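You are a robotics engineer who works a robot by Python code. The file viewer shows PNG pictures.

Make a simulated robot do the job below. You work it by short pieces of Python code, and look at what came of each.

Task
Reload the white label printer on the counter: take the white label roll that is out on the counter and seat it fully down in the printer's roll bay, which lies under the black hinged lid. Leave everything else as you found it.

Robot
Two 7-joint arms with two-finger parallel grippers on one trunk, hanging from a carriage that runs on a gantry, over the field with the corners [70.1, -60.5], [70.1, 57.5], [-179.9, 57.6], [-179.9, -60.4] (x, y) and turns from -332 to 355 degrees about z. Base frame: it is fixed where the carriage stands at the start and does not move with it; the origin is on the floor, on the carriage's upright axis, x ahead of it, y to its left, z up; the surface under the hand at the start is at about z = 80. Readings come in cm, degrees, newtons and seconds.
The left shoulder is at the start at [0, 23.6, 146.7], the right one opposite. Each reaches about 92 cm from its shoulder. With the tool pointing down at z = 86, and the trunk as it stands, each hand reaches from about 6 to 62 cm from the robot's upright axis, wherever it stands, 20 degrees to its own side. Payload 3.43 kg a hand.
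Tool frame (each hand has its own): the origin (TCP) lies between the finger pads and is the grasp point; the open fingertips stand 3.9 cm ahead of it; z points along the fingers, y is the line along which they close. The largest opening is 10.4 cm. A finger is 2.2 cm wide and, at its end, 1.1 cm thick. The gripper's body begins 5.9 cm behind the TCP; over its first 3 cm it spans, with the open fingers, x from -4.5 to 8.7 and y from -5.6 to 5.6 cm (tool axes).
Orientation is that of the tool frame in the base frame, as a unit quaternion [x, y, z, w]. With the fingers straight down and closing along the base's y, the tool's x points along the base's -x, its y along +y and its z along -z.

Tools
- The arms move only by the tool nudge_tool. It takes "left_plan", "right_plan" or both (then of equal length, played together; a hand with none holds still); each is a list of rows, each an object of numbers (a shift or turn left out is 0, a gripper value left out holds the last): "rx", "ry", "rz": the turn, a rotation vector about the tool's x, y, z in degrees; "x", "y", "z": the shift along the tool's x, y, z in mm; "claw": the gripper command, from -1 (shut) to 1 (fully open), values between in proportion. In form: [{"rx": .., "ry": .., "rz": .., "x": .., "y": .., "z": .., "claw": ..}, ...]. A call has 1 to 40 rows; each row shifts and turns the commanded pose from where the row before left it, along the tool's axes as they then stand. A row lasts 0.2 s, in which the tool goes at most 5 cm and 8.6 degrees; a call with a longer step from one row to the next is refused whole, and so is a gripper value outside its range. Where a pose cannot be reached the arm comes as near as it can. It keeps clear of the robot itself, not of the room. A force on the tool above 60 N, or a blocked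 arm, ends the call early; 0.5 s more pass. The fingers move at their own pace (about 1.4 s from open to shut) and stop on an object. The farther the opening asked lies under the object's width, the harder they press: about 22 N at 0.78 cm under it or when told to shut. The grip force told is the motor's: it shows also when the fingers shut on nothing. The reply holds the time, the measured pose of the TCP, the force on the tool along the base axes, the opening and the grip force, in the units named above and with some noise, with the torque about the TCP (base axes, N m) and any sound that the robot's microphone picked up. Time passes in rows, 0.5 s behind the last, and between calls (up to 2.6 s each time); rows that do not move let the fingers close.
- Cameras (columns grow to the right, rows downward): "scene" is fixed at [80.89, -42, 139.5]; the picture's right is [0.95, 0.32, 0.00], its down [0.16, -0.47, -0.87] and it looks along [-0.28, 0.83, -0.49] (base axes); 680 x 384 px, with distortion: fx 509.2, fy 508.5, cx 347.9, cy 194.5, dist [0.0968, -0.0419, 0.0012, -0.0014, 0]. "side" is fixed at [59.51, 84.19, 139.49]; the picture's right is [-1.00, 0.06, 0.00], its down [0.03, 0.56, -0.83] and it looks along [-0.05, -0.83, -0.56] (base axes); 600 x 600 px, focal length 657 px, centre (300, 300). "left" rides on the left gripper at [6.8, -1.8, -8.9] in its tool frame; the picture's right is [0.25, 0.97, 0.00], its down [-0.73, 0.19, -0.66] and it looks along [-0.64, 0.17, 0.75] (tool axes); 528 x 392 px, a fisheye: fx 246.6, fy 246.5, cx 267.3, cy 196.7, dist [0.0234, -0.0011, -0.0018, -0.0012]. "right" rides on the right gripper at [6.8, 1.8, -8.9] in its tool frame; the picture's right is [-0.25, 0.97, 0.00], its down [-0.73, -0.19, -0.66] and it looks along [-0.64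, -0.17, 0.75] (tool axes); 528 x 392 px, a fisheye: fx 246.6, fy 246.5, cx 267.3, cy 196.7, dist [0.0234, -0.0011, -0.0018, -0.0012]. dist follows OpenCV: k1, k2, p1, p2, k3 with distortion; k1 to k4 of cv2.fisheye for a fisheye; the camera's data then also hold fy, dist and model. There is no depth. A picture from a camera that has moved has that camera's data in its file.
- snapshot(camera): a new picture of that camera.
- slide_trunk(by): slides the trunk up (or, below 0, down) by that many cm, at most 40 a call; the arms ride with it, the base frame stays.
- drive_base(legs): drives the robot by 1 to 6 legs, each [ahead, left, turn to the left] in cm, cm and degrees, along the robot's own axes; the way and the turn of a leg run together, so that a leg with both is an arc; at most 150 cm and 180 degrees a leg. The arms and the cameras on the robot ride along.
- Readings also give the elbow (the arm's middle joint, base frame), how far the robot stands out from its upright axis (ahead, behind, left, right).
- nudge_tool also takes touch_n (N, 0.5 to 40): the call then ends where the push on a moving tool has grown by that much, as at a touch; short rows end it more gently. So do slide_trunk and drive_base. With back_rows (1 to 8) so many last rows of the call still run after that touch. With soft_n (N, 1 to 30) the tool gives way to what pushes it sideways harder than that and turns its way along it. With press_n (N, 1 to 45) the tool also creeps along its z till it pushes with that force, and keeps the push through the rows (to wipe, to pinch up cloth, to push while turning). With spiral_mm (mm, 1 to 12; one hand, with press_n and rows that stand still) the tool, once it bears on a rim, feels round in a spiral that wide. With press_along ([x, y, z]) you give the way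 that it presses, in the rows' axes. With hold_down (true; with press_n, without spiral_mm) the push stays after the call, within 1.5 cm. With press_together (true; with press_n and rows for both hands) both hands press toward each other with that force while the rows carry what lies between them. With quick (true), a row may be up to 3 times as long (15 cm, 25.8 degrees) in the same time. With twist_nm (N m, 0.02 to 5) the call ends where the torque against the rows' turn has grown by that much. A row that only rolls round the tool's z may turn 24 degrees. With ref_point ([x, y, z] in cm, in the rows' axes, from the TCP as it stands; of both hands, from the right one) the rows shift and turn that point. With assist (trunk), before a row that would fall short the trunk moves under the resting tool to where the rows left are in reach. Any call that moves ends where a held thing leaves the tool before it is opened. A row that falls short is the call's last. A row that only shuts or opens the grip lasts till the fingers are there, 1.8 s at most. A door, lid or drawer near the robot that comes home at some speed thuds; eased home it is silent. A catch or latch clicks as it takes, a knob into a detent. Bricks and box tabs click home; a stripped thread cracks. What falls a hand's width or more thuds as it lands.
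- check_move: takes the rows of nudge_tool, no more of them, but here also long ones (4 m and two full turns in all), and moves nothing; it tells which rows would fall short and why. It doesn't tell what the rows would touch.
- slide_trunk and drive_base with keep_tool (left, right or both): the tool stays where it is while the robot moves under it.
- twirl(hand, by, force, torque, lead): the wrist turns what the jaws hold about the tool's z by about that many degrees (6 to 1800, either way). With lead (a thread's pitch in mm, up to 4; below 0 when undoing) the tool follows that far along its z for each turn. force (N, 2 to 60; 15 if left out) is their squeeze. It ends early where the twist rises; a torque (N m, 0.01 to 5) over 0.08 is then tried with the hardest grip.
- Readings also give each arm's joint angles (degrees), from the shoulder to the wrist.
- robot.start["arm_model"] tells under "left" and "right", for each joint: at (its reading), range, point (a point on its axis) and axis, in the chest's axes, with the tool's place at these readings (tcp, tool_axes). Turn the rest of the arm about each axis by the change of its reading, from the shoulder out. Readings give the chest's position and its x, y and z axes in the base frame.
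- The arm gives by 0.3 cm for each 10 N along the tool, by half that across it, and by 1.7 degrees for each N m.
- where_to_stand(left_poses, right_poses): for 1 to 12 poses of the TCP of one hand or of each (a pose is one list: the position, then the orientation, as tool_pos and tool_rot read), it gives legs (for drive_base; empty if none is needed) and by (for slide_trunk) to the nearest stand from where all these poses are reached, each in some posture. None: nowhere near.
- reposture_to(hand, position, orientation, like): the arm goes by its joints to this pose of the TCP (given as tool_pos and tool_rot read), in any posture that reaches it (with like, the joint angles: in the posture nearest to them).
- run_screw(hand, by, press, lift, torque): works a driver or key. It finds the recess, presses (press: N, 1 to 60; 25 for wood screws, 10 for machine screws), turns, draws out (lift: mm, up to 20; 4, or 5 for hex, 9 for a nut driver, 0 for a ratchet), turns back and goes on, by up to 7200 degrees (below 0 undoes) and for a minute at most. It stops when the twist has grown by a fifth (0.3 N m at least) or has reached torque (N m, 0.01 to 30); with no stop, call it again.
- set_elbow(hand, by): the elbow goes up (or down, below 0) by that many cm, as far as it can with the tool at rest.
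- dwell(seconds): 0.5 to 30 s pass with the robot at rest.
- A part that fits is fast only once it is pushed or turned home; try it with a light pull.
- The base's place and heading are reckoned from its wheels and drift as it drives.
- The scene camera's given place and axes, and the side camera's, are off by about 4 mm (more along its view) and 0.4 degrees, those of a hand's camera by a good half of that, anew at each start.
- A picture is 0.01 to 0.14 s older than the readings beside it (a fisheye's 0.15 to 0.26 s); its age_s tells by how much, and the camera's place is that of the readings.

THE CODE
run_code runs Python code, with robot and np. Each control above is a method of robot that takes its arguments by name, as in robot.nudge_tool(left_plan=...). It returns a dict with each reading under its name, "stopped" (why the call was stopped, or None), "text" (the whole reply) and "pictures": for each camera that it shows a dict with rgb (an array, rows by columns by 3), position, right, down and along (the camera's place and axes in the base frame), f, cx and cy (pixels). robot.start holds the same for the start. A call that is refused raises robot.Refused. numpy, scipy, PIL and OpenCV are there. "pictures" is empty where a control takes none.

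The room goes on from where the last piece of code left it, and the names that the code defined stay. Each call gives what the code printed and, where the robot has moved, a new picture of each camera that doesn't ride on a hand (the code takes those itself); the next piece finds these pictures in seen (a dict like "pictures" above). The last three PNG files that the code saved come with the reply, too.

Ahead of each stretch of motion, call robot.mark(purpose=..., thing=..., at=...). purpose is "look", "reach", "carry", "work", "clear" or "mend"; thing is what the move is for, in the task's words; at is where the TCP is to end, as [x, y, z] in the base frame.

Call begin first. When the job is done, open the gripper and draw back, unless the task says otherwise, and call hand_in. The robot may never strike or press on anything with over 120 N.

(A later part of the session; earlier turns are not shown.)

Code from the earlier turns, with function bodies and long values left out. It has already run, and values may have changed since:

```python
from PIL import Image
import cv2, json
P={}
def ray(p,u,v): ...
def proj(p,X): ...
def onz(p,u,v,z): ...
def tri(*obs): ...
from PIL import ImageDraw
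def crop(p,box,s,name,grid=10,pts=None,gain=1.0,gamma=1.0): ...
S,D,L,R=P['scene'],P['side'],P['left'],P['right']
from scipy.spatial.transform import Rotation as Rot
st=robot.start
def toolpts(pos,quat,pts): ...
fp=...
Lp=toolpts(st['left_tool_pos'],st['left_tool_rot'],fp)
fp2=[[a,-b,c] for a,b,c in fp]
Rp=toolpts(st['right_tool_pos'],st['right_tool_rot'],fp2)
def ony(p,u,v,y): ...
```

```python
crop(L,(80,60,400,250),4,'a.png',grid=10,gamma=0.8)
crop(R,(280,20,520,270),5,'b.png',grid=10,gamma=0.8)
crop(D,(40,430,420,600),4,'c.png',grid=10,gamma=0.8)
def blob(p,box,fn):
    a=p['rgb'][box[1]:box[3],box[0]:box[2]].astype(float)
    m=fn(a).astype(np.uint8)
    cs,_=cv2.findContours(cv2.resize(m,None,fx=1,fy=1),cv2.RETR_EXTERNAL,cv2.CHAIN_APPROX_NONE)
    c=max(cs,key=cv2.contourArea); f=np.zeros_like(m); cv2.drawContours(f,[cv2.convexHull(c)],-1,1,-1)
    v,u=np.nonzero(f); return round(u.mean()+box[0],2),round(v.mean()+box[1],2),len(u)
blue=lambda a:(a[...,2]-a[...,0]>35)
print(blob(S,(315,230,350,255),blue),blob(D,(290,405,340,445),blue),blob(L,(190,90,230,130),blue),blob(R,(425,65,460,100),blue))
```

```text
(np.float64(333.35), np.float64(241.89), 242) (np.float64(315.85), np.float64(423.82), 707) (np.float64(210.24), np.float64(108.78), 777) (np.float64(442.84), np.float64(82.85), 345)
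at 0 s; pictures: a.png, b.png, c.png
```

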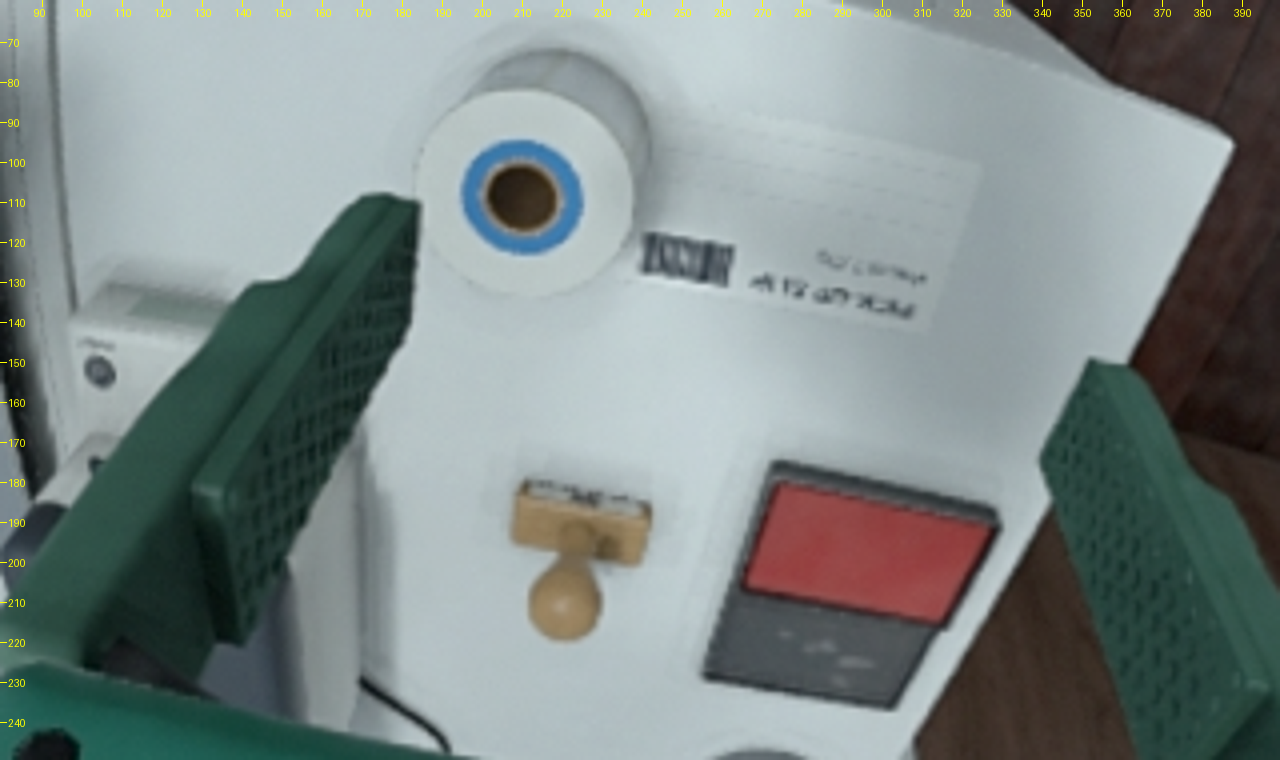

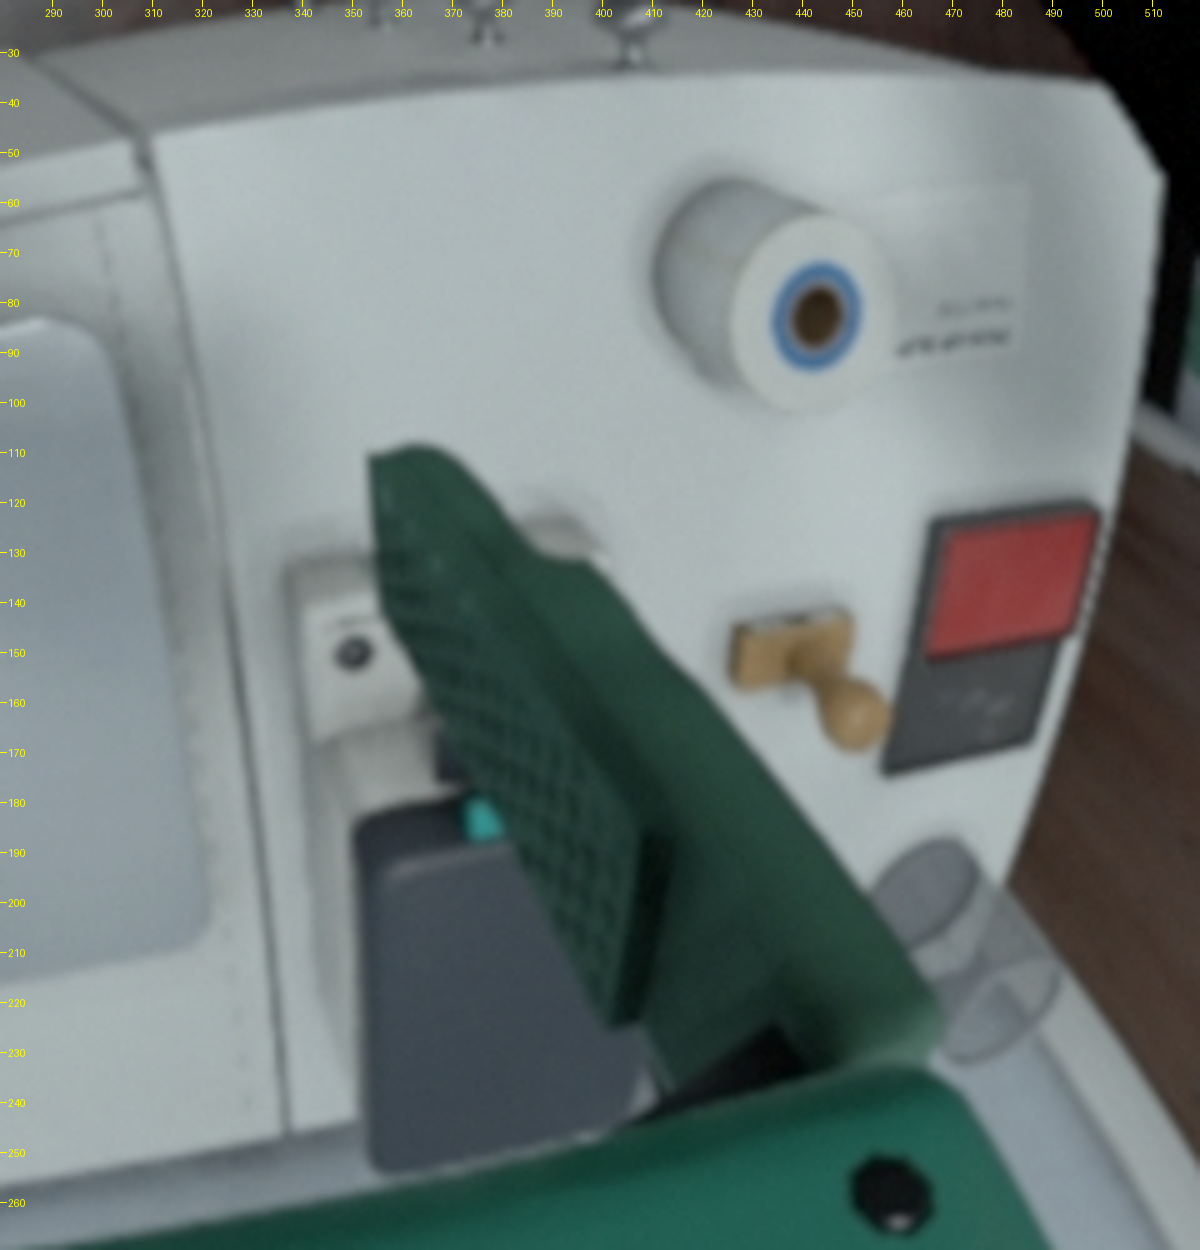

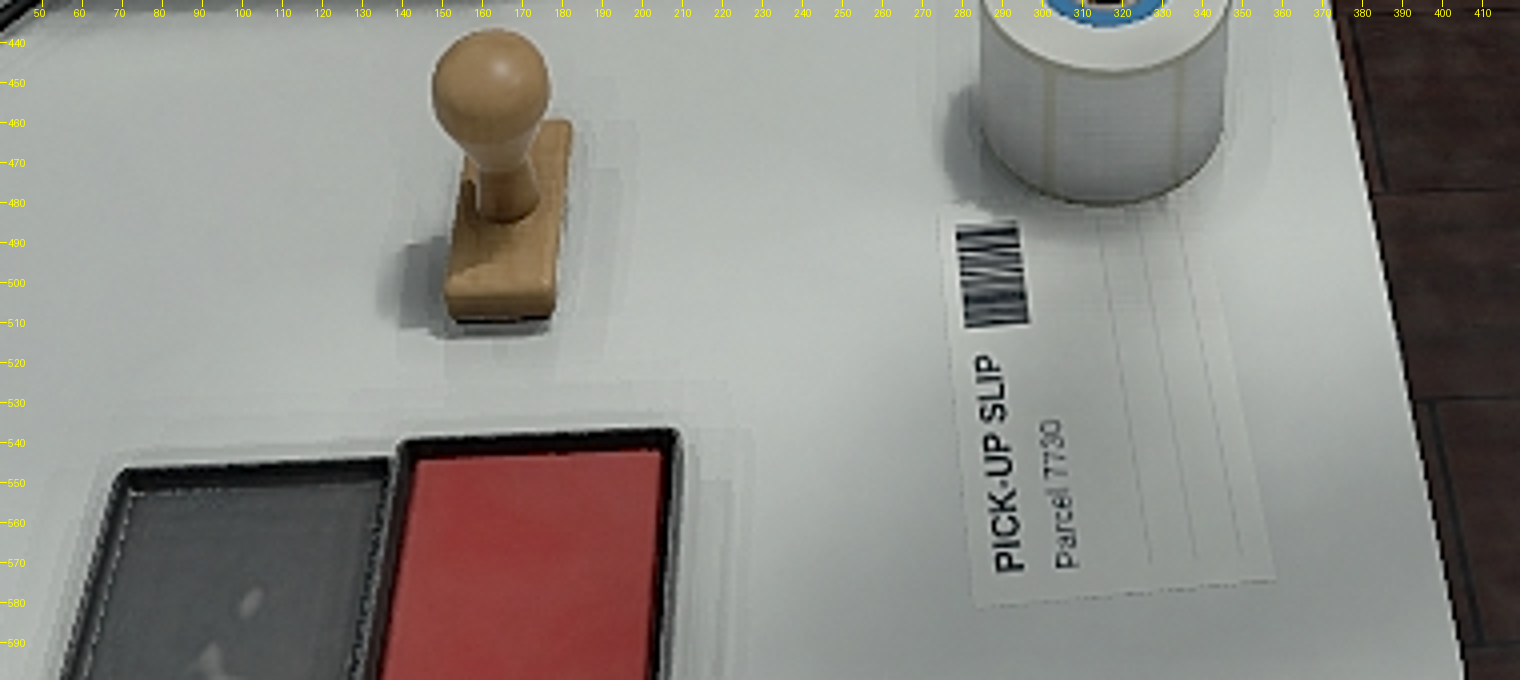

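```python
from scipy.optimize import least_squares
def adj(p,c):
    q=dict(p); Rm=Rot.from_rotvec(np.radians(c[3:6])).as_matrix()
    q['position']=np.array(p['position'])+c[:3]
    for k in('right','down','along'): q[k]=Rm@np.array(p[k])
    return q
obs={
 'ring':{'S':(333.35,241.89),'D':(315.85,423.82),'L':(210.24,108.78),'R':(442.84,82.85)},
 'print':{'S':(363.4,327.8),'D':(225,343),'L':(104.4,152.2),'R':(350.2,150.2)},
 'power':{'S':(379,290.7),'D':(222.3,385.8)},
 'teal_m':{'S':(382,284.5),'D':(205.3,308.3)},
 'teal_p':{'S':(390,264.8),'D':(203.3,331)},
 'dark_m':{'S':(374.5,301),'D':(214.5,325.5)},
 'knob':{'S':(428.8,244.7),'D':(162.2,451.6),'L':(220.6,210.3),'R':(450.5,162.4)},
 'bar':{'S':(360.2,252.3),'D':(287.5,498),'L':(251.3,124.2)},
 'red1':{'D':(204.5,541.8),'L':(273.6,179.8),'R':(468.8,126)},
 'red2':{'D':(143.3,544.6),'L':(265.6,206),'R':(464.5,151)},
 'cab':{'D':(355,346.3),'R':(309.5,46.5)},
 'corner':{'S':(341,198),'L':(388.3,95),'R':(512.5,54.5)},
}
lp=np.array(st['left_tool_pos']);rp=np.array(st['right_tool_pos'])
known=[('D',lp+[1.05,6.3,-3.9],(379,389.3)),('D',lp+[-1.05,6.3,-3.9],(406.5,389)),('D',lp+[1.05,-5.2,-3.9],(361.5,311.7)),
 ('D',rp+[1.05,6.3,-3.9],(349.5,157.3)),('D',rp+[1.05,-5.2,-3.9],(339,126)),
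 ('S',lp+[-1.05,-6.2,-3.9],(296.3,158.3)),('S',lp+[1.05,-6.2,-3.9],(307.5,159.5)),('S',lp+[-1.05,5.2,-3.9],(320.5,133.5)),('S',lp+[1.05,5.2,-3.9],(331,134.5)),
 ('S',rp+[-1.05,-6.2,-3.9],(154,230)),('S',rp+[1.05,-6.2,-3.9],(172,233.5)),('S',rp+[-1.05,5.2,-3.9],(211.5,182)),('S',rp+[1.05,5.2,-3.9],(227,184))]
cams0={'S':S,'D':D,'L':L,'R':R}; cn=list(cams0); names=list(obs)
X0=np.array([tri(*[(cams0[c],*uv) for c,uv in obs[n].items()])[0] for n in names])
def res(x):
    cs={c:adj(cams0[c],x[6*i:6*i+6]) for i,c in enumerate(cn)}
    X=x[24:].reshape(-1,3); r=[]
    for n,Xn in zip(names,X):
        for c,uv in obs[n].items(): r+=list((proj(cs[c],Xn)[0]-uv)/0.6)
    for c,Xk,uv in known: r+=list((proj(cs[c],Xk)[0]-uv)/1.5)
    for i,c in enumerate(cn):
        s=(0.35,0.35) if c in'SD' else (0.2,0.25)
        r+=list(x[6*i:6*i+3]/s[0])+list(x[6*i+3:6*i+6]/s[1])
    return np.array(r)
sol=least_squares(res,np.r_[np.zeros(24),X0.ravel()],loss='soft_l1')
print(sol.x[:24].reshape(4,6).round(2)); 
for n,Xn in zip(names,sol.x[24:].reshape(-1,3)): print(n,Xn.round(2))
print(res(sol.x).round(1))
CS,CD=sol.x[0:6],sol.x[6:12]
S2,D2,L2,R2=[adj(cams0[c],sol.x[6*i:6*i+6]) for i,c in enumerate(cn)]
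```

```text
[[-0.05  0.15 -0.18 -0.24 -0.08 -0.02]
 [-0.42 -0.04 -0.05  0.05  0.29  0.18]
 [-0.1  -0.02  0.27 -0.05 -0.06 -0.15]
 [-0.1   0.01  0.04 -0.    0.1   0.04]]
ring [54.08 30.19 85.52]
print [65.15 12.72 83.99]
power [65.15 21.47 84.04]
teal_m [67.2  14.67 91.24]
teal_p [67.14 19.53 91.25]
dark_m [66.26 14.29 88.19]
knob [70.91 34.06 86.05]
bar [57.55 35.97 79.99]
red1 [66.27 41.91 81.01]
red2 [72.47 42.03 81.16]
cab [46.63  9.06 79.87]
corner [46.93 54.74 79.99]
[  0.3  -0.1  -0.4   0.1  -0.3  -0.9   0.6  -0.1   0.3   0.1   0.2   0.4
  -1.    0.1   0.3  -0.2   0.1   0.    0.1  -0.   -0.4  -0.   -0.3   0.1
  -0.6  -0.1  -0.4   0.1  -0.4  -0.1  -0.3   0.1   0.3   0.2   0.7   0.
   0.4   0.6  -0.5   0.4   0.6  -0.2  -0.1  -0.1   0.   -0.6   0.2  -0.
   0.6  -0.2  -0.6   1.5  -0.1  -0.1   0.2  -0.1  -0.1  -0.1  -0.2  -0.
   0.   -0.2  -0.4   0.2  -0.2   2.4   0.1 -22.3   1.3   0.   -0.8  -0.3
   1.    0.    0.   -0.    0.5  -0.5  -0.2  -0.2  -0.    0.2  -0.3  -0.1
  -0.3   0.1   0.4  -0.1  -0.2  -0.2   0.6   0.    0.1   0.4  -0.2   0.4
  -0.5  -0.7  -0.2  -0.   -1.2  -0.1  -0.1   0.2   0.8   0.5  -0.5  -0.1
   1.3  -0.2  -0.2  -0.6  -0.5   0.1   0.2  -0.    0.4   0.2]
at 0 s; pictures: none, as the robot has not moved
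```

```python
print('printer base side', onz(D2,48,421,80),onz(D2,190,419,80),onz(D2,240,417,80))
print('printer base scene', onz(S2,349,353,80),onz(S2,386,362,80),onz(S2,470,381,80))
yp,ym=22.9,11.3
print('lid bottom side',ony(D2,37,374,yp),ony(D2,100,371.5,yp),ony(D2,180,369,yp))
print('lid bottom scene',ony(S2,395,320.3,ym),ony(S2,515,350.5,ym))
print('hinge scene',ony(S2,528.5,341,13.2),ony(S2,528.5,341,12.7),ony(S2,530,301,21.0),ony(S2,530,301,21.5))
print('teal',ony(D2,192.3,331.2,19.53),ony(D2,203.3,331,19.53),ony(D2,203,334,19.53),ony(D2,192.3,334,19.53))
print('dark',ony(D2,194.7,352.5,19.9),ony(D2,212,352.5,19.9),ony(D2,212,354.3,19.9))
print('lid top edge',ony(D2,100,293.7,12.0),ony(S2,460,262.5,22.2))
print('roll',onz(D2,284.3,423.8,85.52),onz(D2,347.5,423.8,85.52),onz(D2,316,446.8,85.52),onz(D2,316,481,80),onz(S2,333,278,80))
print('roll L',[np.linalg.norm(onz(L2,u,v,85.52)[:2]-[54.08,30.19]).round(2) for u,v in[(210,81.7),(238,108),(183,108),(210,133.3)]])
print('wall', onz(S2,582,238,80), onz(D2,0,343,80),onz(D2,38,270,80))
print('outlet',tri((S2,622,208),(D2,32,130)))
AM=st['arm_model']
def fk(side,q):
    m=AM[side]; Rm=np.eye(3); t=np.zeros(3); pts=[]
    for i in range(7):
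        a=np.array(m['axis'][i]);a=a/np.linalg.norm(a);p=np.array(m['point'][i])
        pts.append(Rm@p+t)
        Ri=Rot.from_rotvec(a*np.radians(q[i]-m['at'][i])).as_matrix()
        t=Rm@(p-Ri@p)+t; Rm=Rm@Ri
    return Rm@np.array(m['tcp'])+t, Rm@np.array(m['tool_axes']).T, np.array(pts)
def ik(side,pos,Rm,q0,w=0.002):
    rg=np.array(AM[side]['range'])
    def f(q):
        p,Rr,_=fk(side,q)
        return np.r_[p-pos,np.degrees(Rot.from_matrix(Rr@Rm.T).as_rotvec())*0.5,(q-q0)*w]
    s=least_squares(f,np.clip(q0,rg[:,0]+.1,rg[:,1]-.1),bounds=(rg[:,0],rg[:,1]))
    return s.x,np.linalg.norm(s.fun[:6])
def pitchR(phi,yaw=0,roll=0):
    ph=np.radians(phi)
    z=np.array([np.cos(ph),0,-np.sin(ph)]);y=np.array([0,1.,0]);x=np.cross(y,z)
    return Rot.from_euler('z',yaw,degrees=True).as_matrix()@np.stack([x,y,z],1)@Rot.from_euler('z',roll,degrees=True).as_matrix()
print(fk('left',AM['left']['at'])[0], pitchR(90))
```

```text
printer base side [87.28433059 22.4935     80.        ] [69.42586964 23.02201014 80.        ] [63.09925969 22.97664579 80.        ]
printer base scene [63.4390771  10.97868699 80.        ] [69.1748249  11.08943587 80.        ] [81.28228717 11.66552158 80.        ]
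lid bottom side [86.79 22.9  88.1 ] [79.38 22.9  88.18] [69.91 22.9  88.18]
lid bottom scene [70.13 11.3  88.27] [86.2  11.3  88.03]
hinge scene [87.77 13.2  88.42] [87.7  12.7  88.88] [87.78 21.   88.78] [87.83 21.5  88.38]
teal [68.44 19.53 91.27] [67.11 19.53 91.25] [67.18 19.53 90.79] [68.48 19.53 90.84]
dark [68.38 19.9  88.25] [66.25 19.9  88.16] [66.27 19.9  87.88]
lid top edge [80.85 12.   92.13] [77.31 22.2  92.24]
roll [57.65072559 30.00491368 85.52      ] [50.43324905 30.36257058 85.52      ] [54.2947061  33.69548452 85.52      ] [54.19574963 33.76154945 80.        ] [55.11937873 26.83067322 80.        ]
roll L [np.float64(3.48), np.float64(3.54), np.float64(3.55), np.float64(3.57)]
wall [98.3496816  55.00878874 80.        ] [98.44917889  5.95657081 80.        ] [ 98.48891584 -14.42312996  80.        ]
outlet (array([ 89.59,   4.9 , 112.92]), [2.76, 2.76])
[ 48.78  36.24 -41.18] [[-1.000000e+00  0.000000e+00  6.123234e-17]
 [ 0.000000e+00  1.000000e+00  0.000000e+00]
 [-6.123234e-17  0.000000e+00 -1.000000e+00]]
at 0 s; pictures: none, as the robot has not moved
```

```python
H=np.array([87.5,17.1,88.45])
def Ry(th): return Rot.from_euler('y',th,degrees=True).as_matrix()
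def lidpt(p,th): return H+Ry(th)@(np.array(p)-H)
G=np.array([67.55,17.1,91.05])   # pinch point on the tab
def lidpose(th,phi,d=0.5):
    Rm=pitchR(phi); return lidpt(G,th)-Rm[:,2]*(3.9-d),Rm
def phi_of(th): return 20+th*0.58
def path_eval(side,base,poses,q0=None,verbose=False):
    bx,by,dz=base; q=np.array(AM[side]['at']) if q0 is None else q0
    rg=np.array(AM[side]['range']); worst=0;mm=999;Q=[]
    for p,Rm in poses:
        q,e=ik(side,np.array(p)-[bx,by,146.65+dz],Rm,q); worst=max(worst,e)
        mm=min(mm,np.min(np.minimum(q-rg[:,0],rg[:,1]-q))); Q.append(q)
        if verbose: print(np.round(p,1),q.round(0),round(e,2),'elbow',(fk(side,q)[2][3]+[bx,by,146.65+dz]).round(0))
    return round(worst,2),round(mm,0),Q
from scipy.spatial.transform import Slerp
def interp(a,b,n):
    sl=Slerp([0,1],Rot.from_matrix([a[1],b[1]]))
    return [(np.array(a[0])*(1-t)+np.array(b[0])*t,sl(t).as_matrix()) for t in np.linspace(0,1,n+1)[1:]]
for side,p0 in(('right',rp),('left',lp)):
  for base in ([(20,15,0),(30,15,0),(30,20,0),(35,20,0),(25,20,-8),(30,20,-8),(35,15,-8)] if side=='right' else [(20,0,0),(25,-5,0),(30,-5,0),(25,-5,-8),(30,0,-8)]):
    s=(p0+np.array(base),pitchR(90))
    poses=interp(s,lidpose(0,20),5)+[lidpose(t,phi_of(t)) for t in range(15,106,15)]
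    print(side,base,path_eval(side,base,poses)[:2])
path_eval('right',(30,18,0),interp((rp+[30,18,0],pitchR(90)),lidpose(0,20),5)+[lidpose(t,phi_of(t)) for t in range(15,106,15)],verbose=True);
```

```text
right (20, 15, 0) (np.float64(15.85), np.float64(0.0))
right (30, 15, 0) (np.float64(18.22), np.float64(0.0))
right (30, 20, 0) (np.float64(16.28), np.float64(0.0))
right (35, 20, 0) (np.float64(17.73), np.float64(0.0))
right (25, 20, -8) (np.float64(13.25), np.float64(0.0))
right (30, 20, -8) (np.float64(14.55), np.float64(0.0))
right (35, 15, -8) (np.float64(18.22), np.float64(0.0))
left (20, 0, 0) (np.float64(9.45), np.float64(0.0))
left (25, -5, 0) (np.float64(9.11), np.float64(0.0))
left (30, -5, 0) (np.float64(9.91), np.float64(0.0))
left (25, -5, -8) (np.float64(6.74), np.float64(0.0))
left (30, 0, -8) (np.float64(8.92), np.float64(0.0))
[ 75.   19.2 108.4] [-32.  17.  -7. 106. 125. 131. 161.] 0.0 elbow [ 40.   0. 116.]
[ 72.3  18.6 104.4] [-35.   8. -13. 117. 130. 112. 172.] 2.81 elbow [ 34.  -3. 114.]
[ 69.7  18.1 100.3] [-33.  -2. -13. 122. 139.  94. 172.] 8.85 elbow [ 29.  -6. 114.]
[67.  17.6 96.3] [-24. -17. -13. 122. 164.  52. 172.] 13.1 elbow [ 21. -10. 115.]
[64.4 17.1 92.2] [-24. -22. -13. 119. 164.  34. 172.] 17.06 elbow [ 19. -11. 116.]
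[65.9 17.1 97.8] [-24. -21. -13. 126. 164.  47. 172.] 13.84 elbow [ 19. -10. 116.]
[ 68.8  17.1 102.7] [-29. -10. -13. 129. 147.  78. 172.] 10.8 elbow [ 25.  -8. 114.]
[ 72.9  17.1 106.8] [-33.   3. -13. 126. 131. 100. 172.] 6.02 elbow [ 31.  -5. 114.]
[ 77.8  17.1 109.8] [-31.  13. -13. 117. 130. 106. 172.] 1.62 elbow [ 36.  -2. 115.]
[ 83.3  17.1 111.4] [-27.  25. -13. 105. 131. 114. 167.] 0.0 elbow [ 42.   1. 117.]
[ 89.1  17.1 111.6] [-23.  40. -14.  86. 133. 118. 162.] 0.0 elbow [ 49.   3. 121.]
[ 94.6  17.1 110.4] [-20.  59. -17.  57. 141. 111. 164.] 0.0 elbow [ 56.   4. 129.]
at 0 s; pictures: none, as the robot has not moved
```

```python
import time
def lidpose(th,phi,d=0.5,roll=0):
    Rm=pitchR(phi,0,roll); return lidpt(G,th)-Rm[:,2]*(3.9-d),Rm
for side,p0,base in(('left',lp,(25,-5,-8)),('left',lp,(25,10,-8)),('right',rp,(25,35,-8))):
    print(side,base)
    path_eval(side,base,interp((p0+np.array(base),pitchR(90)),lidpose(0,25),4)+[lidpose(t,25+t*0.55) for t in range(20,106,20)],verbose=True)
```

```text
left (25, -5, -8)
[71.3 27.7 96.3] [ 13.  -1.   5. 107. 144. 117. 129.] 0.0 elbow [ 30.  20. 107.]
[69.1 24.1 95. ] [ 10. -15.   1. 119. 160.  88. 145.] 0.0 elbow [ 21.  18. 106.]
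[66.8 20.6 93.7] [  2. -22. -13. 130. 164.  55. 165.] 1.22 elbow [ 13.  18. 108.]
[64.5 17.1 92.5] [ -3. -28. -13. 130. 164.  35. 172.] 5.01 elbow [ 10.  19. 110.]
[66.9 17.1 99.7] [ -3. -26.  -9. 136. 161.  55. 170.] 0.0 elbow [ 12.  19. 109.]
[ 71.6  17.1 105.8] [ -3. -11.   0. 131. 151.  91. 155.] 0.0 elbow [ 22.  19. 106.]
[ 78.   17.1 109.9] [ -2.   8.   6. 114. 139. 118. 142.] 0.0 elbow [ 35.  18. 108.]
[ 85.4  17.1 111.7] [ -2.  28.   6.  91. 131. 131. 133.] 0.0 elbow [ 45.  18. 113.]
[ 92.9  17.1 111. ] [ -1.  53.  -2.  61. 135. 127. 136.] 0.0 elbow [ 53.  18. 122.]
left (25, 10, -8)
[71.3 38.9 96.3] [  8.  -2.   5. 108. 143. 117. 134.] 0.0 elbow [ 29.  34. 107.]
[69.1 31.6 95. ] [ -3. -15.   1. 120. 153.  87. 158.] 0.0 elbow [ 20.  34. 106.]
[66.8 24.4 93.7] [-12. -18. -13. 129. 159.  61. 172.] 3.61 elbow [ 15.  36. 108.]
[64.5 17.1 92.5] [-17. -22. -13. 128. 164.  43. 172.] 10.43 elbow [ 13.  37. 108.]
[66.9 17.1 99.7] [-22. -12. -13. 135. 148.  75. 172.] 6.76 elbow [ 19.  36. 107.]
[ 71.6  17.1 105.8] [-27.   3. -13. 131. 132.  99. 172.] 0.68 elbow [ 27.  33. 106.]
[ 78.   17.1 109.9] [-22.  21. -10. 117. 128. 120. 157.] 0.0 elbow [ 37.  29. 108.]
[ 85.4  17.1 111.7] [-17.  41. -12.  94. 127. 130. 148.] 0.0 elbow [ 46.  27. 114.]
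[ 92.9  17.1 111. ] [-14.  65. -15.  59. 136. 122. 152.] 0.0 elbow [ 53.  26. 124.]
right (25, 35, -8)
[ 70.6  31.8 101.5] [-27.  14.  -6. 111. 125. 131. 157.] 0.0 elbow [ 34.  16. 107.]
[68.5 26.9 98.5] [-25.  -1. -13. 126. 136. 100. 172.] 0.46 elbow [ 25.  11. 106.]
[66.5 22.  95.5] [-14. -17. -13. 132. 156.  66. 172.] 4.03 elbow [ 15.   9. 107.]
[64.5 17.1 92.5] [ -7. -27. -13. 130. 164.  37. 172.] 6.04 elbow [ 10.  10. 110.]
[66.9 17.1 99.7] [ -9. -22. -13. 138. 158.  59. 172.] 1.81 elbow [ 13.  10. 108.]
[ 71.6  17.1 105.8] [-10.  -7.  -6. 133. 145.  92. 161.] 0.0 elbow [ 23.  11. 106.]
[ 78.   17.1 109.9] [ -8.  12.  -1. 117. 135. 119. 146.] 0.0 elbow [ 35.  13. 108.]
[ 85.4  17.1 111.7] [ -6.  32.  -2.  95. 129. 132. 137.] 0.0 elbow [ 45.  14. 113.]
[ 92.9  17.1 111. ] [ -5.  56.  -8.  63. 134. 127. 140.] 0.0 elbow [ 53.  14. 122.]
at 0 s; pictures: none, as the robot has not moved
```

```python
def lidpose(th,phi,b=0.42,s=0.25):
    Rm=pitchR(phi); return lidpt(G,th)-Rm[:,2]*(3.9-b)+Rm[:,0]*s,Rm
def sideR(beta):
    be=np.radians(beta); z=np.array([0,np.cos(be),-np.sin(be)]); x=np.array([0,np.sin(be),np.cos(be)]); return np.stack([x,np.cross(z,x),z],1)
RC=np.array([54.08,30.19,82.75])
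def tests(sx,sy,dz,phi0=45,beta=20,verbose=False):
    base=(sx,sy-23.6,dz)
    a=path_eval('left',base,interp((lp+[0,0,0],pitchR(90)),lidpose(0,phi0),3)+[lidpose(t,phi0+(75-phi0)*t/105) for t in range(21,106,21)],verbose=verbose)
    pk=(RC+[0,-1,1],sideR(beta))
    b=path_eval('left',base,interp(lidpose(105,75),pk,4),q0=a[2][-1],verbose=verbose)
    c=path_eval('left',base,interp(pk,(np.array([78,17.1,100]),sideR(beta+90)),3)+[(np.array([78,17.1,87]),sideR(beta+90))],q0=b[2][-1],verbose=verbose)
    return [tuple(float(v) for v in k[:2]) for k in(a,b,c)]
for sx in (22,26):
  for sy in (14,22):
    for dz in (0,-10,-18):
        print(sx,sy,dz,tests(sx,sy,dz))
print(tests(23,18,-12,verbose=True))
```

```text
22 14 0 [(2.0, 0.0), (0.0, 4.0), (3.4, 0.0)]
22 14 -10 [(0.86, 0.0), (0.0, 15.0), (0.0, 3.0)]
22 14 -18 [(0.0, 1.0), (0.0, 17.0), (0.0, 5.0)]
22 22 0 [(1.82, 0.0), (0.0, 6.0), (3.82, 0.0)]
22 22 -10 [(0.41, 0.0), (0.0, 12.0), (0.0, 1.0)]
22 22 -18 [(0.0, 1.0), (0.0, 14.0), (0.0, 2.0)]
26 14 0 [(2.15, 0.0), (0.0, 1.0), (2.06, 0.0)]
26 14 -10 [(1.21, 0.0), (0.0, 15.0), (0.0, 6.0)]
26 14 -18 [(0.01, 0.0), (0.0, 11.0), (0.0, 8.0)]
26 22 0 [(2.29, 0.0), (0.0, 10.0), (2.7, 0.0)]
26 22 -10 [(0.99, 0.0), (0.0, 7.0), (0.0, 3.0)]
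26 22 -18 [(0.0, 2.0), (0.0, 8.0), (0.0, 4.0)]
[ 54.1  29.8 101.5] [ 25. -21.  13. 134. 127. 147.  99.] 0.0 elbow [ 19.  16. 103.]
[59.5 23.5 97.4] [ 12. -26.   4. 136. 154. 103. 137.] 0.0 elbow [ 14.  16. 104.]
[64.9 17.1 93.3] [ -2. -25.  -2. 130. 160.  68. 164.] 0.0 elbow [ 12.  18. 104.]
[ 67.4  17.1 100.6] [ -2. -17.   6. 129. 150.  95. 153.] 0.0 elbow [ 19.  18. 103.]
[ 72.3  17.1 106.5] [ -1.  -3.  15. 118. 139. 119. 141.] 0.0 elbow [ 29.  18. 103.]
[ 79.   17.1 110.4] [ -1.  14.  18. 100. 131. 132. 132.] 0.0 elbow [ 39.  18. 107.]
[ 86.5  17.1 111.7] [ -1.  33.  14.  79. 131. 133. 132.] 0.0 elbow [ 46.  18. 113.]
[ 94.   17.1 110.3] [ -1.  56.   3.  53. 139. 120. 140.] 0.0 elbow [ 52.  18. 120.]
[ 84.   20.1 103.7] [ -3.  34.  21.  56. 110. 142. 102.] 0.0 elbow [ 47.  17. 115.]
[74.1 23.1 97. ] [ -6.  10.  35.  59.  87. 148.  76.] 0.0 elbow [ 40.  16. 110.]
[64.1 26.2 90.4] [-11. -11.  36.  68.  77. 138.  65.] 0.0 elbow [ 30.  17. 106.]
[54.1 29.2 83.8] [-16. -28.  30.  73.  71. 124.  67.] 0.0 elbow [ 20.  19. 104.]
[62.1 25.2 89.2] [-10. -23.  39.  80.  95. 126.  49.] 0.0 elbow [ 25.  18. 105.]
[70.  21.1 94.6] [ -1.  -8.  43.  73. 117. 138.  35.] 0.0 elbow [ 33.  18. 108.]
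[ 78.   17.1 100. ] [  7.  14.  36.  60. 145. 143.  35.] 0.0 elbow [ 41.  20. 111.]
[78.  17.1 87. ] [  7.  16.  23.  54. 161. 117.  46.] 0.0 elbow [ 40.  20. 109.]
[(0.0, 4.0), (0.0, 16.0), (0.0, 3.0)]
at 0 s; pictures: none, as the robot has not moved
```

```python
def show(r,keys=('stopped','left_tool_pos','left_tool_rot','left_force','left_wrist_torque','left_grip_width','left_grasp_force','left_joint angles','left_elbow','robot x, y, heading','chest position')):
    global last; last=r
    for k in keys: print(k,r.get(k))
pre=lidpose(0,55)
robot.mark(purpose='reach',thing='black hinged lid',at=[float(v) for v in pre[0].round(1)])
r=robot.drive_base(legs=[[5.5,4.0,-45]],keep_tool='left'); print(r['text'])
if r['stopped'] is None:
    r=robot.slide_trunk(by=-14,keep_tool='left'); print(r['text'])
last=r
```

```text
clock: 7.0
left_tool_pos: [48.58, 36.34, 105.44]
left_tool_rot: [-0.001, 1.0, -0.002, 0.001]
left_force: [1.3, -0.1, 0.2]
left_wrist_torque: [0.03, -0.01, 0.01]
left_grip_width: 10.39
left_grasp_force: 0.2
left_joint angles: [80.3, -23.2, 15.8, 121.0, 118.3, 150.2, 82.7]
left_elbow: [19.23, 15.51, 115.25]
right_tool_pos: [41.28, -30.79, 112.5]
right_tool_rot: [0.382, 0.924, 0.0, 0.0]
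right_force: [-0.5, -0.4, 0.5]
right_wrist_torque: [0.01, 0.02, -0.01]
right_grip_width: 10.4
right_grasp_force: 0.1
right_joint angles: [-28.0, 30.9, -5.0, 91.5, 108.0, 161.6, 136.0]
right_elbow: [7.78, -20.58, 119.81]
trunk travel left (down, up): [-48.0, 16.0]
robot x, y, heading: [6.27, 1.34, -45.0]
stands out: [53.9, 9.8, 60.8, 33.2]
chest position: [6.41, 1.42, 146.55]
chest axes: [[0.7088, -0.7054, -0.0001], [0.7054, 0.7088, 0.0001], [0.0, -0.0001, 1.0]]
clock: 10.5
left_tool_pos: [48.57, 36.32, 105.48]
left_tool_rot: [-0.001, 1.0, -0.002, 0.001]
left_force: [0.5, 0.8, -0.3]
left_wrist_torque: [0.01, 0.0, 0.0]
left_grip_width: 10.39
left_grasp_force: 0.0
left_joint angles: [80.3, -62.5, 89.3, 91.2, 106.2, 163.8, 70.7]
left_elbow: [20.13, 15.94, 112.46]
right_tool_pos: [41.42, -30.79, 98.52]
right_tool_rot: [0.382, 0.924, 0.0, 0.0]
right_force: [0.0, -0.4, -0.2]
right_wrist_torque: [0.02, 0.01, 0.0]
right_grip_width: 10.4
right_grasp_force: 0.1
right_joint angles: [-28.0, 34.2, -11.6, 94.9, 108.0, 161.5, 136.0]
right_elbow: [7.59, -20.61, 106.26]
trunk travel left (down, up): [-34.0, 30.0]
robot x, y, heading: [6.27, 1.34, -45.0]
stands out: [53.9, 9.8, 60.6, 33.2]
chest position: [6.47, 1.63, 132.81]
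chest axes: [[0.7088, -0.7054, 0.0], [0.7054, 0.7088, 0.0], [0.0, 0.0, 1.0]]
at 10 s; pictures: scene, side
```

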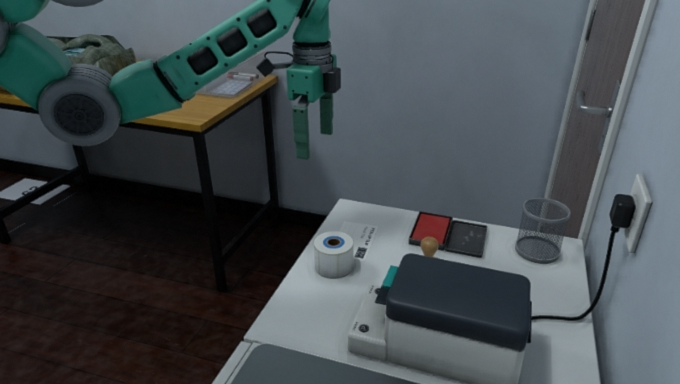

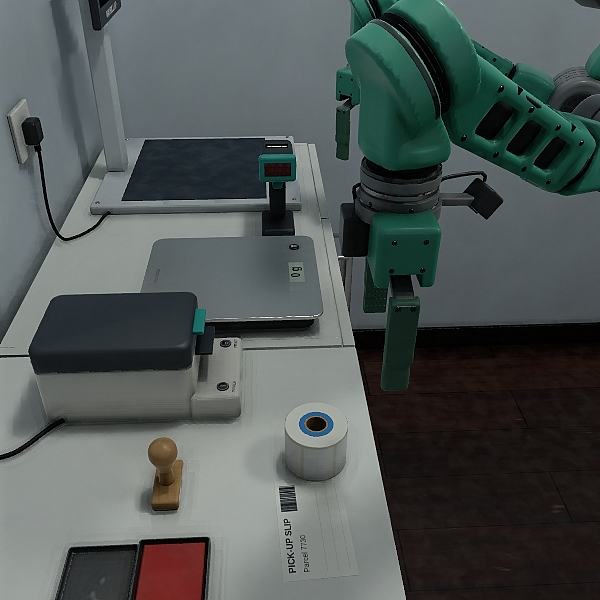

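```python
def cur(r=None,side='left'):
    r=r or last
    return np.array(r[side+'_tool_pos'],float),Rot.from_quat(r[side+'_tool_rot']).as_matrix()
def claw(w): return float(np.clip(2*w/10.4-1,-1,1))
def rows_from(start,poses,widths=None):
    p,Rm=start; rows=[]
    for i,(p2,R2_) in enumerate(poses):
        d=Rm.T@(np.array(p2)-p)*10; rv=np.degrees(Rot.from_matrix(Rm.T@R2_).as_rotvec())
        row=dict(x=float(d[0]),y=float(d[1]),z=float(d[2]),rx=float(rv[0]),ry=float(rv[1]),rz=float(rv[2]))
        if widths is not None and widths[i] is not None: row['claw']=claw(widths[i])
        rows.append(row); p,Rm=np.array(p2),R2_
    return rows
def ease(n):
    t=np.linspace(0,1,n+1)[1:]; return 0.5*(t*t*(3-2*t))+0.5*t
def line(a,b,n):
    sl=Slerp([0,1],Rot.from_matrix([a[1],b[1]]))
    return [(np.array(a[0])*(1-t)+np.array(b[0])*t,sl(min(t,1)).as_matrix()) for t in ease(n)]
def stat(rows):
    print(len(rows),'rows; max step',max(np.linalg.norm([r['x'],r['y'],r['z']]) for r in rows).round(1),'mm',max(np.linalg.norm([r['rx'],r['ry'],r['rz']]) for r in rows).round(1),'deg')
g0=lidpose(0,55,b=0.42,s=0.35)
pre=(g0[0]-g0[1][:,2]*3.0,g0[1])
c0=cur()
poses=line(c0,pre,12)
rows=rows_from(c0,poses,list(np.linspace(10.4,7.0,12)))
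stat(rows); print(g0[0],pre[0])
chk=rows_from(c0,poses+[g0]+[lidpose(t,55+20*t/105,0.42,0.35) for t in range(7,106,7)])
print(robot.check_move(left_plan=chk)['text'])
```

```text
12 rows; max step 27.0 mm 3.6 deg
[65.26725079 17.1        93.69989736] [63.54652148 17.1        96.15735349]
every row is in reach
at 10 s; pictures: scene, side
```

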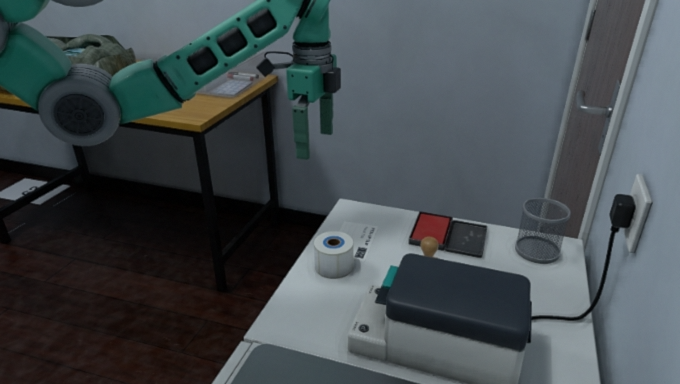

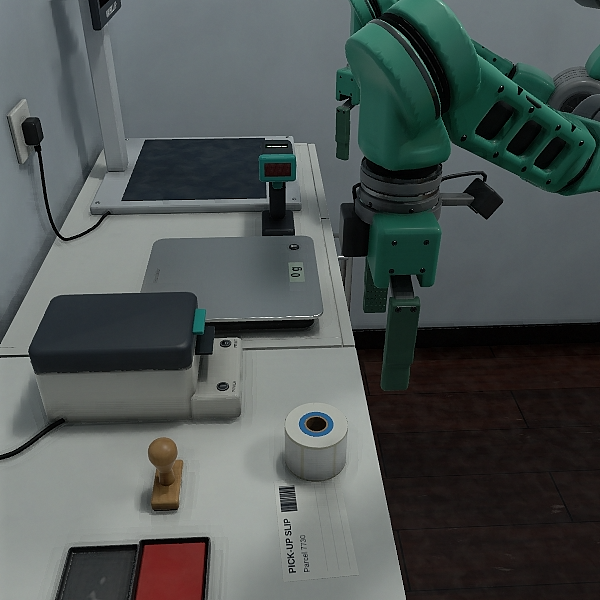

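```python
r=robot.nudge_tool(left_plan=rows); show(r)
print(r['pictures'].keys())
L1=robot.snapshot(camera='left')['pictures']['left']
tab=[[x,y,z] for x in(67.15,68.45) for y in(14.67,19.53) for z in (91.25,)]+[[67.15,14.67,90.82],[67.15,19.53,90.82],[66.26,14.29,88.19],[66.26,19.9,88.19],[65.15,12.72,84],[65.15,21.47,84.04]]
def fingers(r,side='left'):
    w=r[side+'_grip_width']/2
    return toolpts(r[side+'_tool_pos'],r[side+'_tool_rot'],[[sx*1.1,sy*ww,3.9] for sx in(-1,1) for sy in(-1,1) for ww in (w,w+1.1)])
def fixed():
    return adj(robot.snapshot(camera='scene')['pictures']['scene'],CS),adj(robot.snapshot(camera='side')['pictures']['side'],CD)
S3,D3=fixed()
crop(L1,(100,0,428,300),3,'a.png',grid=20,pts=np.vstack([tab,fingers(r)]),gamma=0.8)
crop(D3,(160,230,300,400),6,'b.png',pts=np.vstack([tab,fingers(r)]),gamma=0.7)
crop(S3,(320,200,440,340),7,'c.png',pts=np.vstack([tab,fingers(r)]),gamma=0.7)
```

```text
stopped None
left_tool_pos [63.59, 17.05, 96.23]
left_tool_rot [-0.002, 0.953, -0.001, 0.302]
left_force [0.1, -0.4, 1.5]
left_wrist_torque [-0.03, 0.01, -0.03]
left_grip_width 6.96
left_grasp_force 0.0
left_joint angles [42.4, -31.1, 19.8, 124.5, 150.6, 93.5, 154.4]
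left_elbow [15.3, 18.91, 102.52]
robot x, y, heading [6.27, 1.34, -45.0]
chest position [6.47, 1.63, 132.82]
dict_keys([])
at 13 s; pictures: scene, side, a.png, b.png, c.png
```

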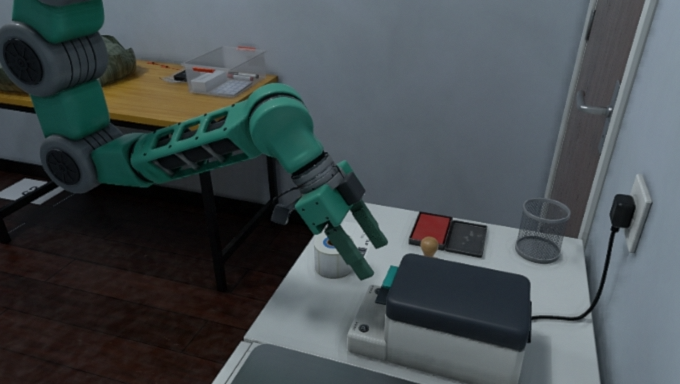

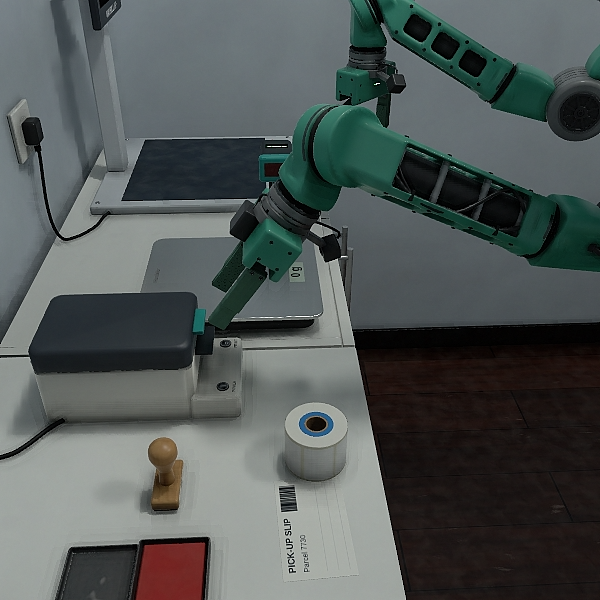

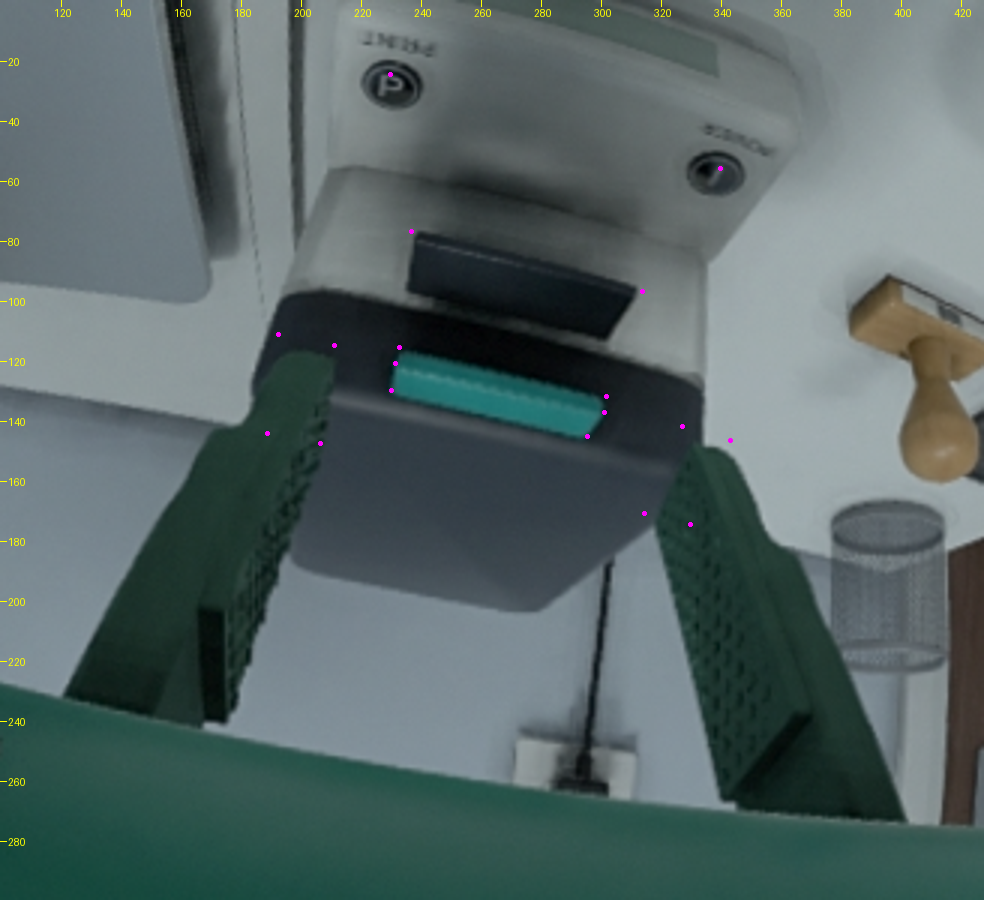

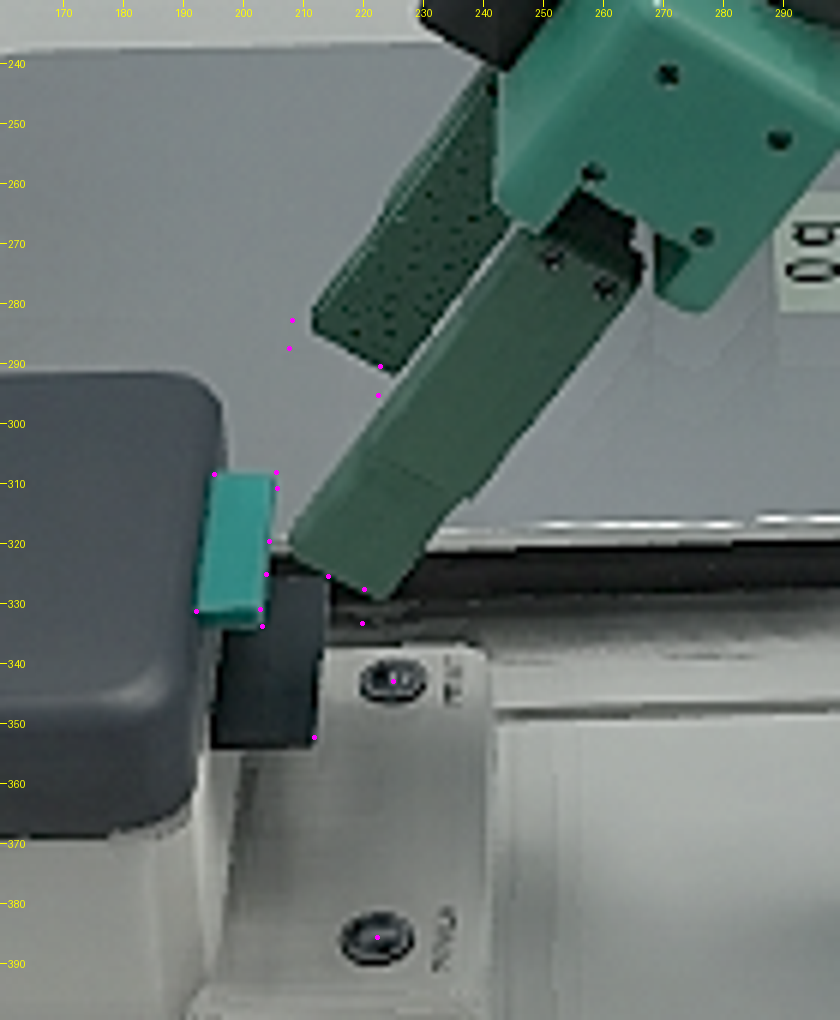

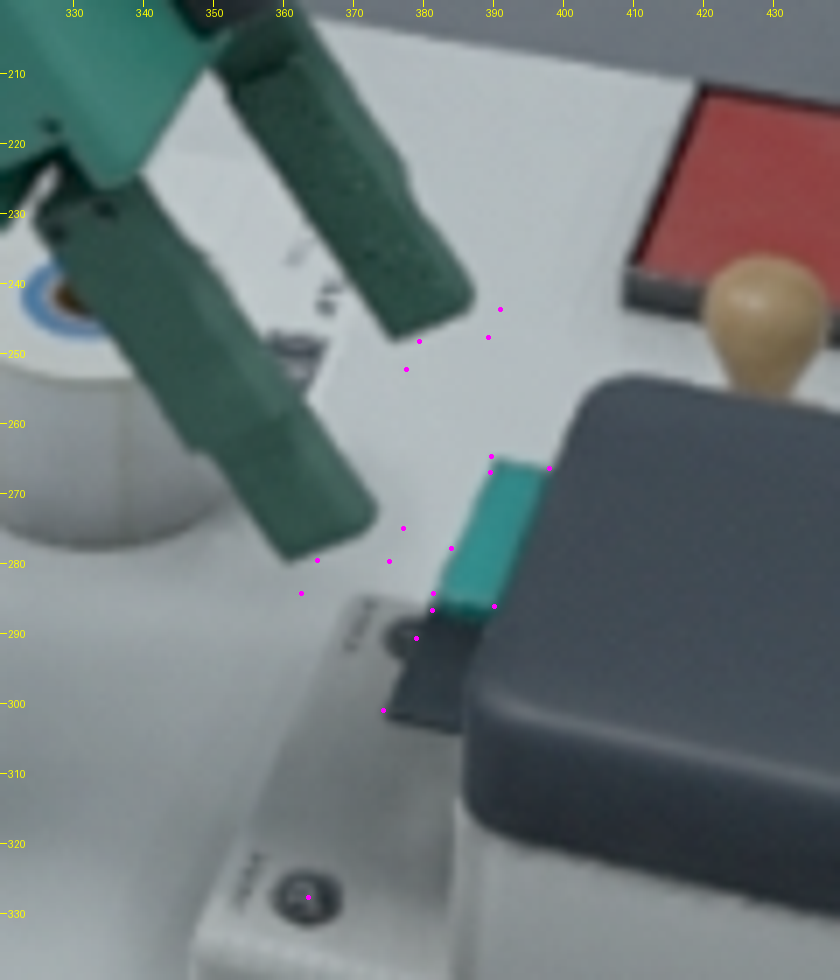

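```python
crop(L,(110,90,230,240),7,'a.png',pts=fingers(st),gamma=0.55)
crop(L1,(140,100,260,250),7,'b.png',pts=fingers(r),gamma=0.55)
crop(L1,(295,130,415,280),7,'c.png',pts=fingers(r),gamma=0.55)
```

```text
at 13 s; pictures: a.png, b.png, c.png
```

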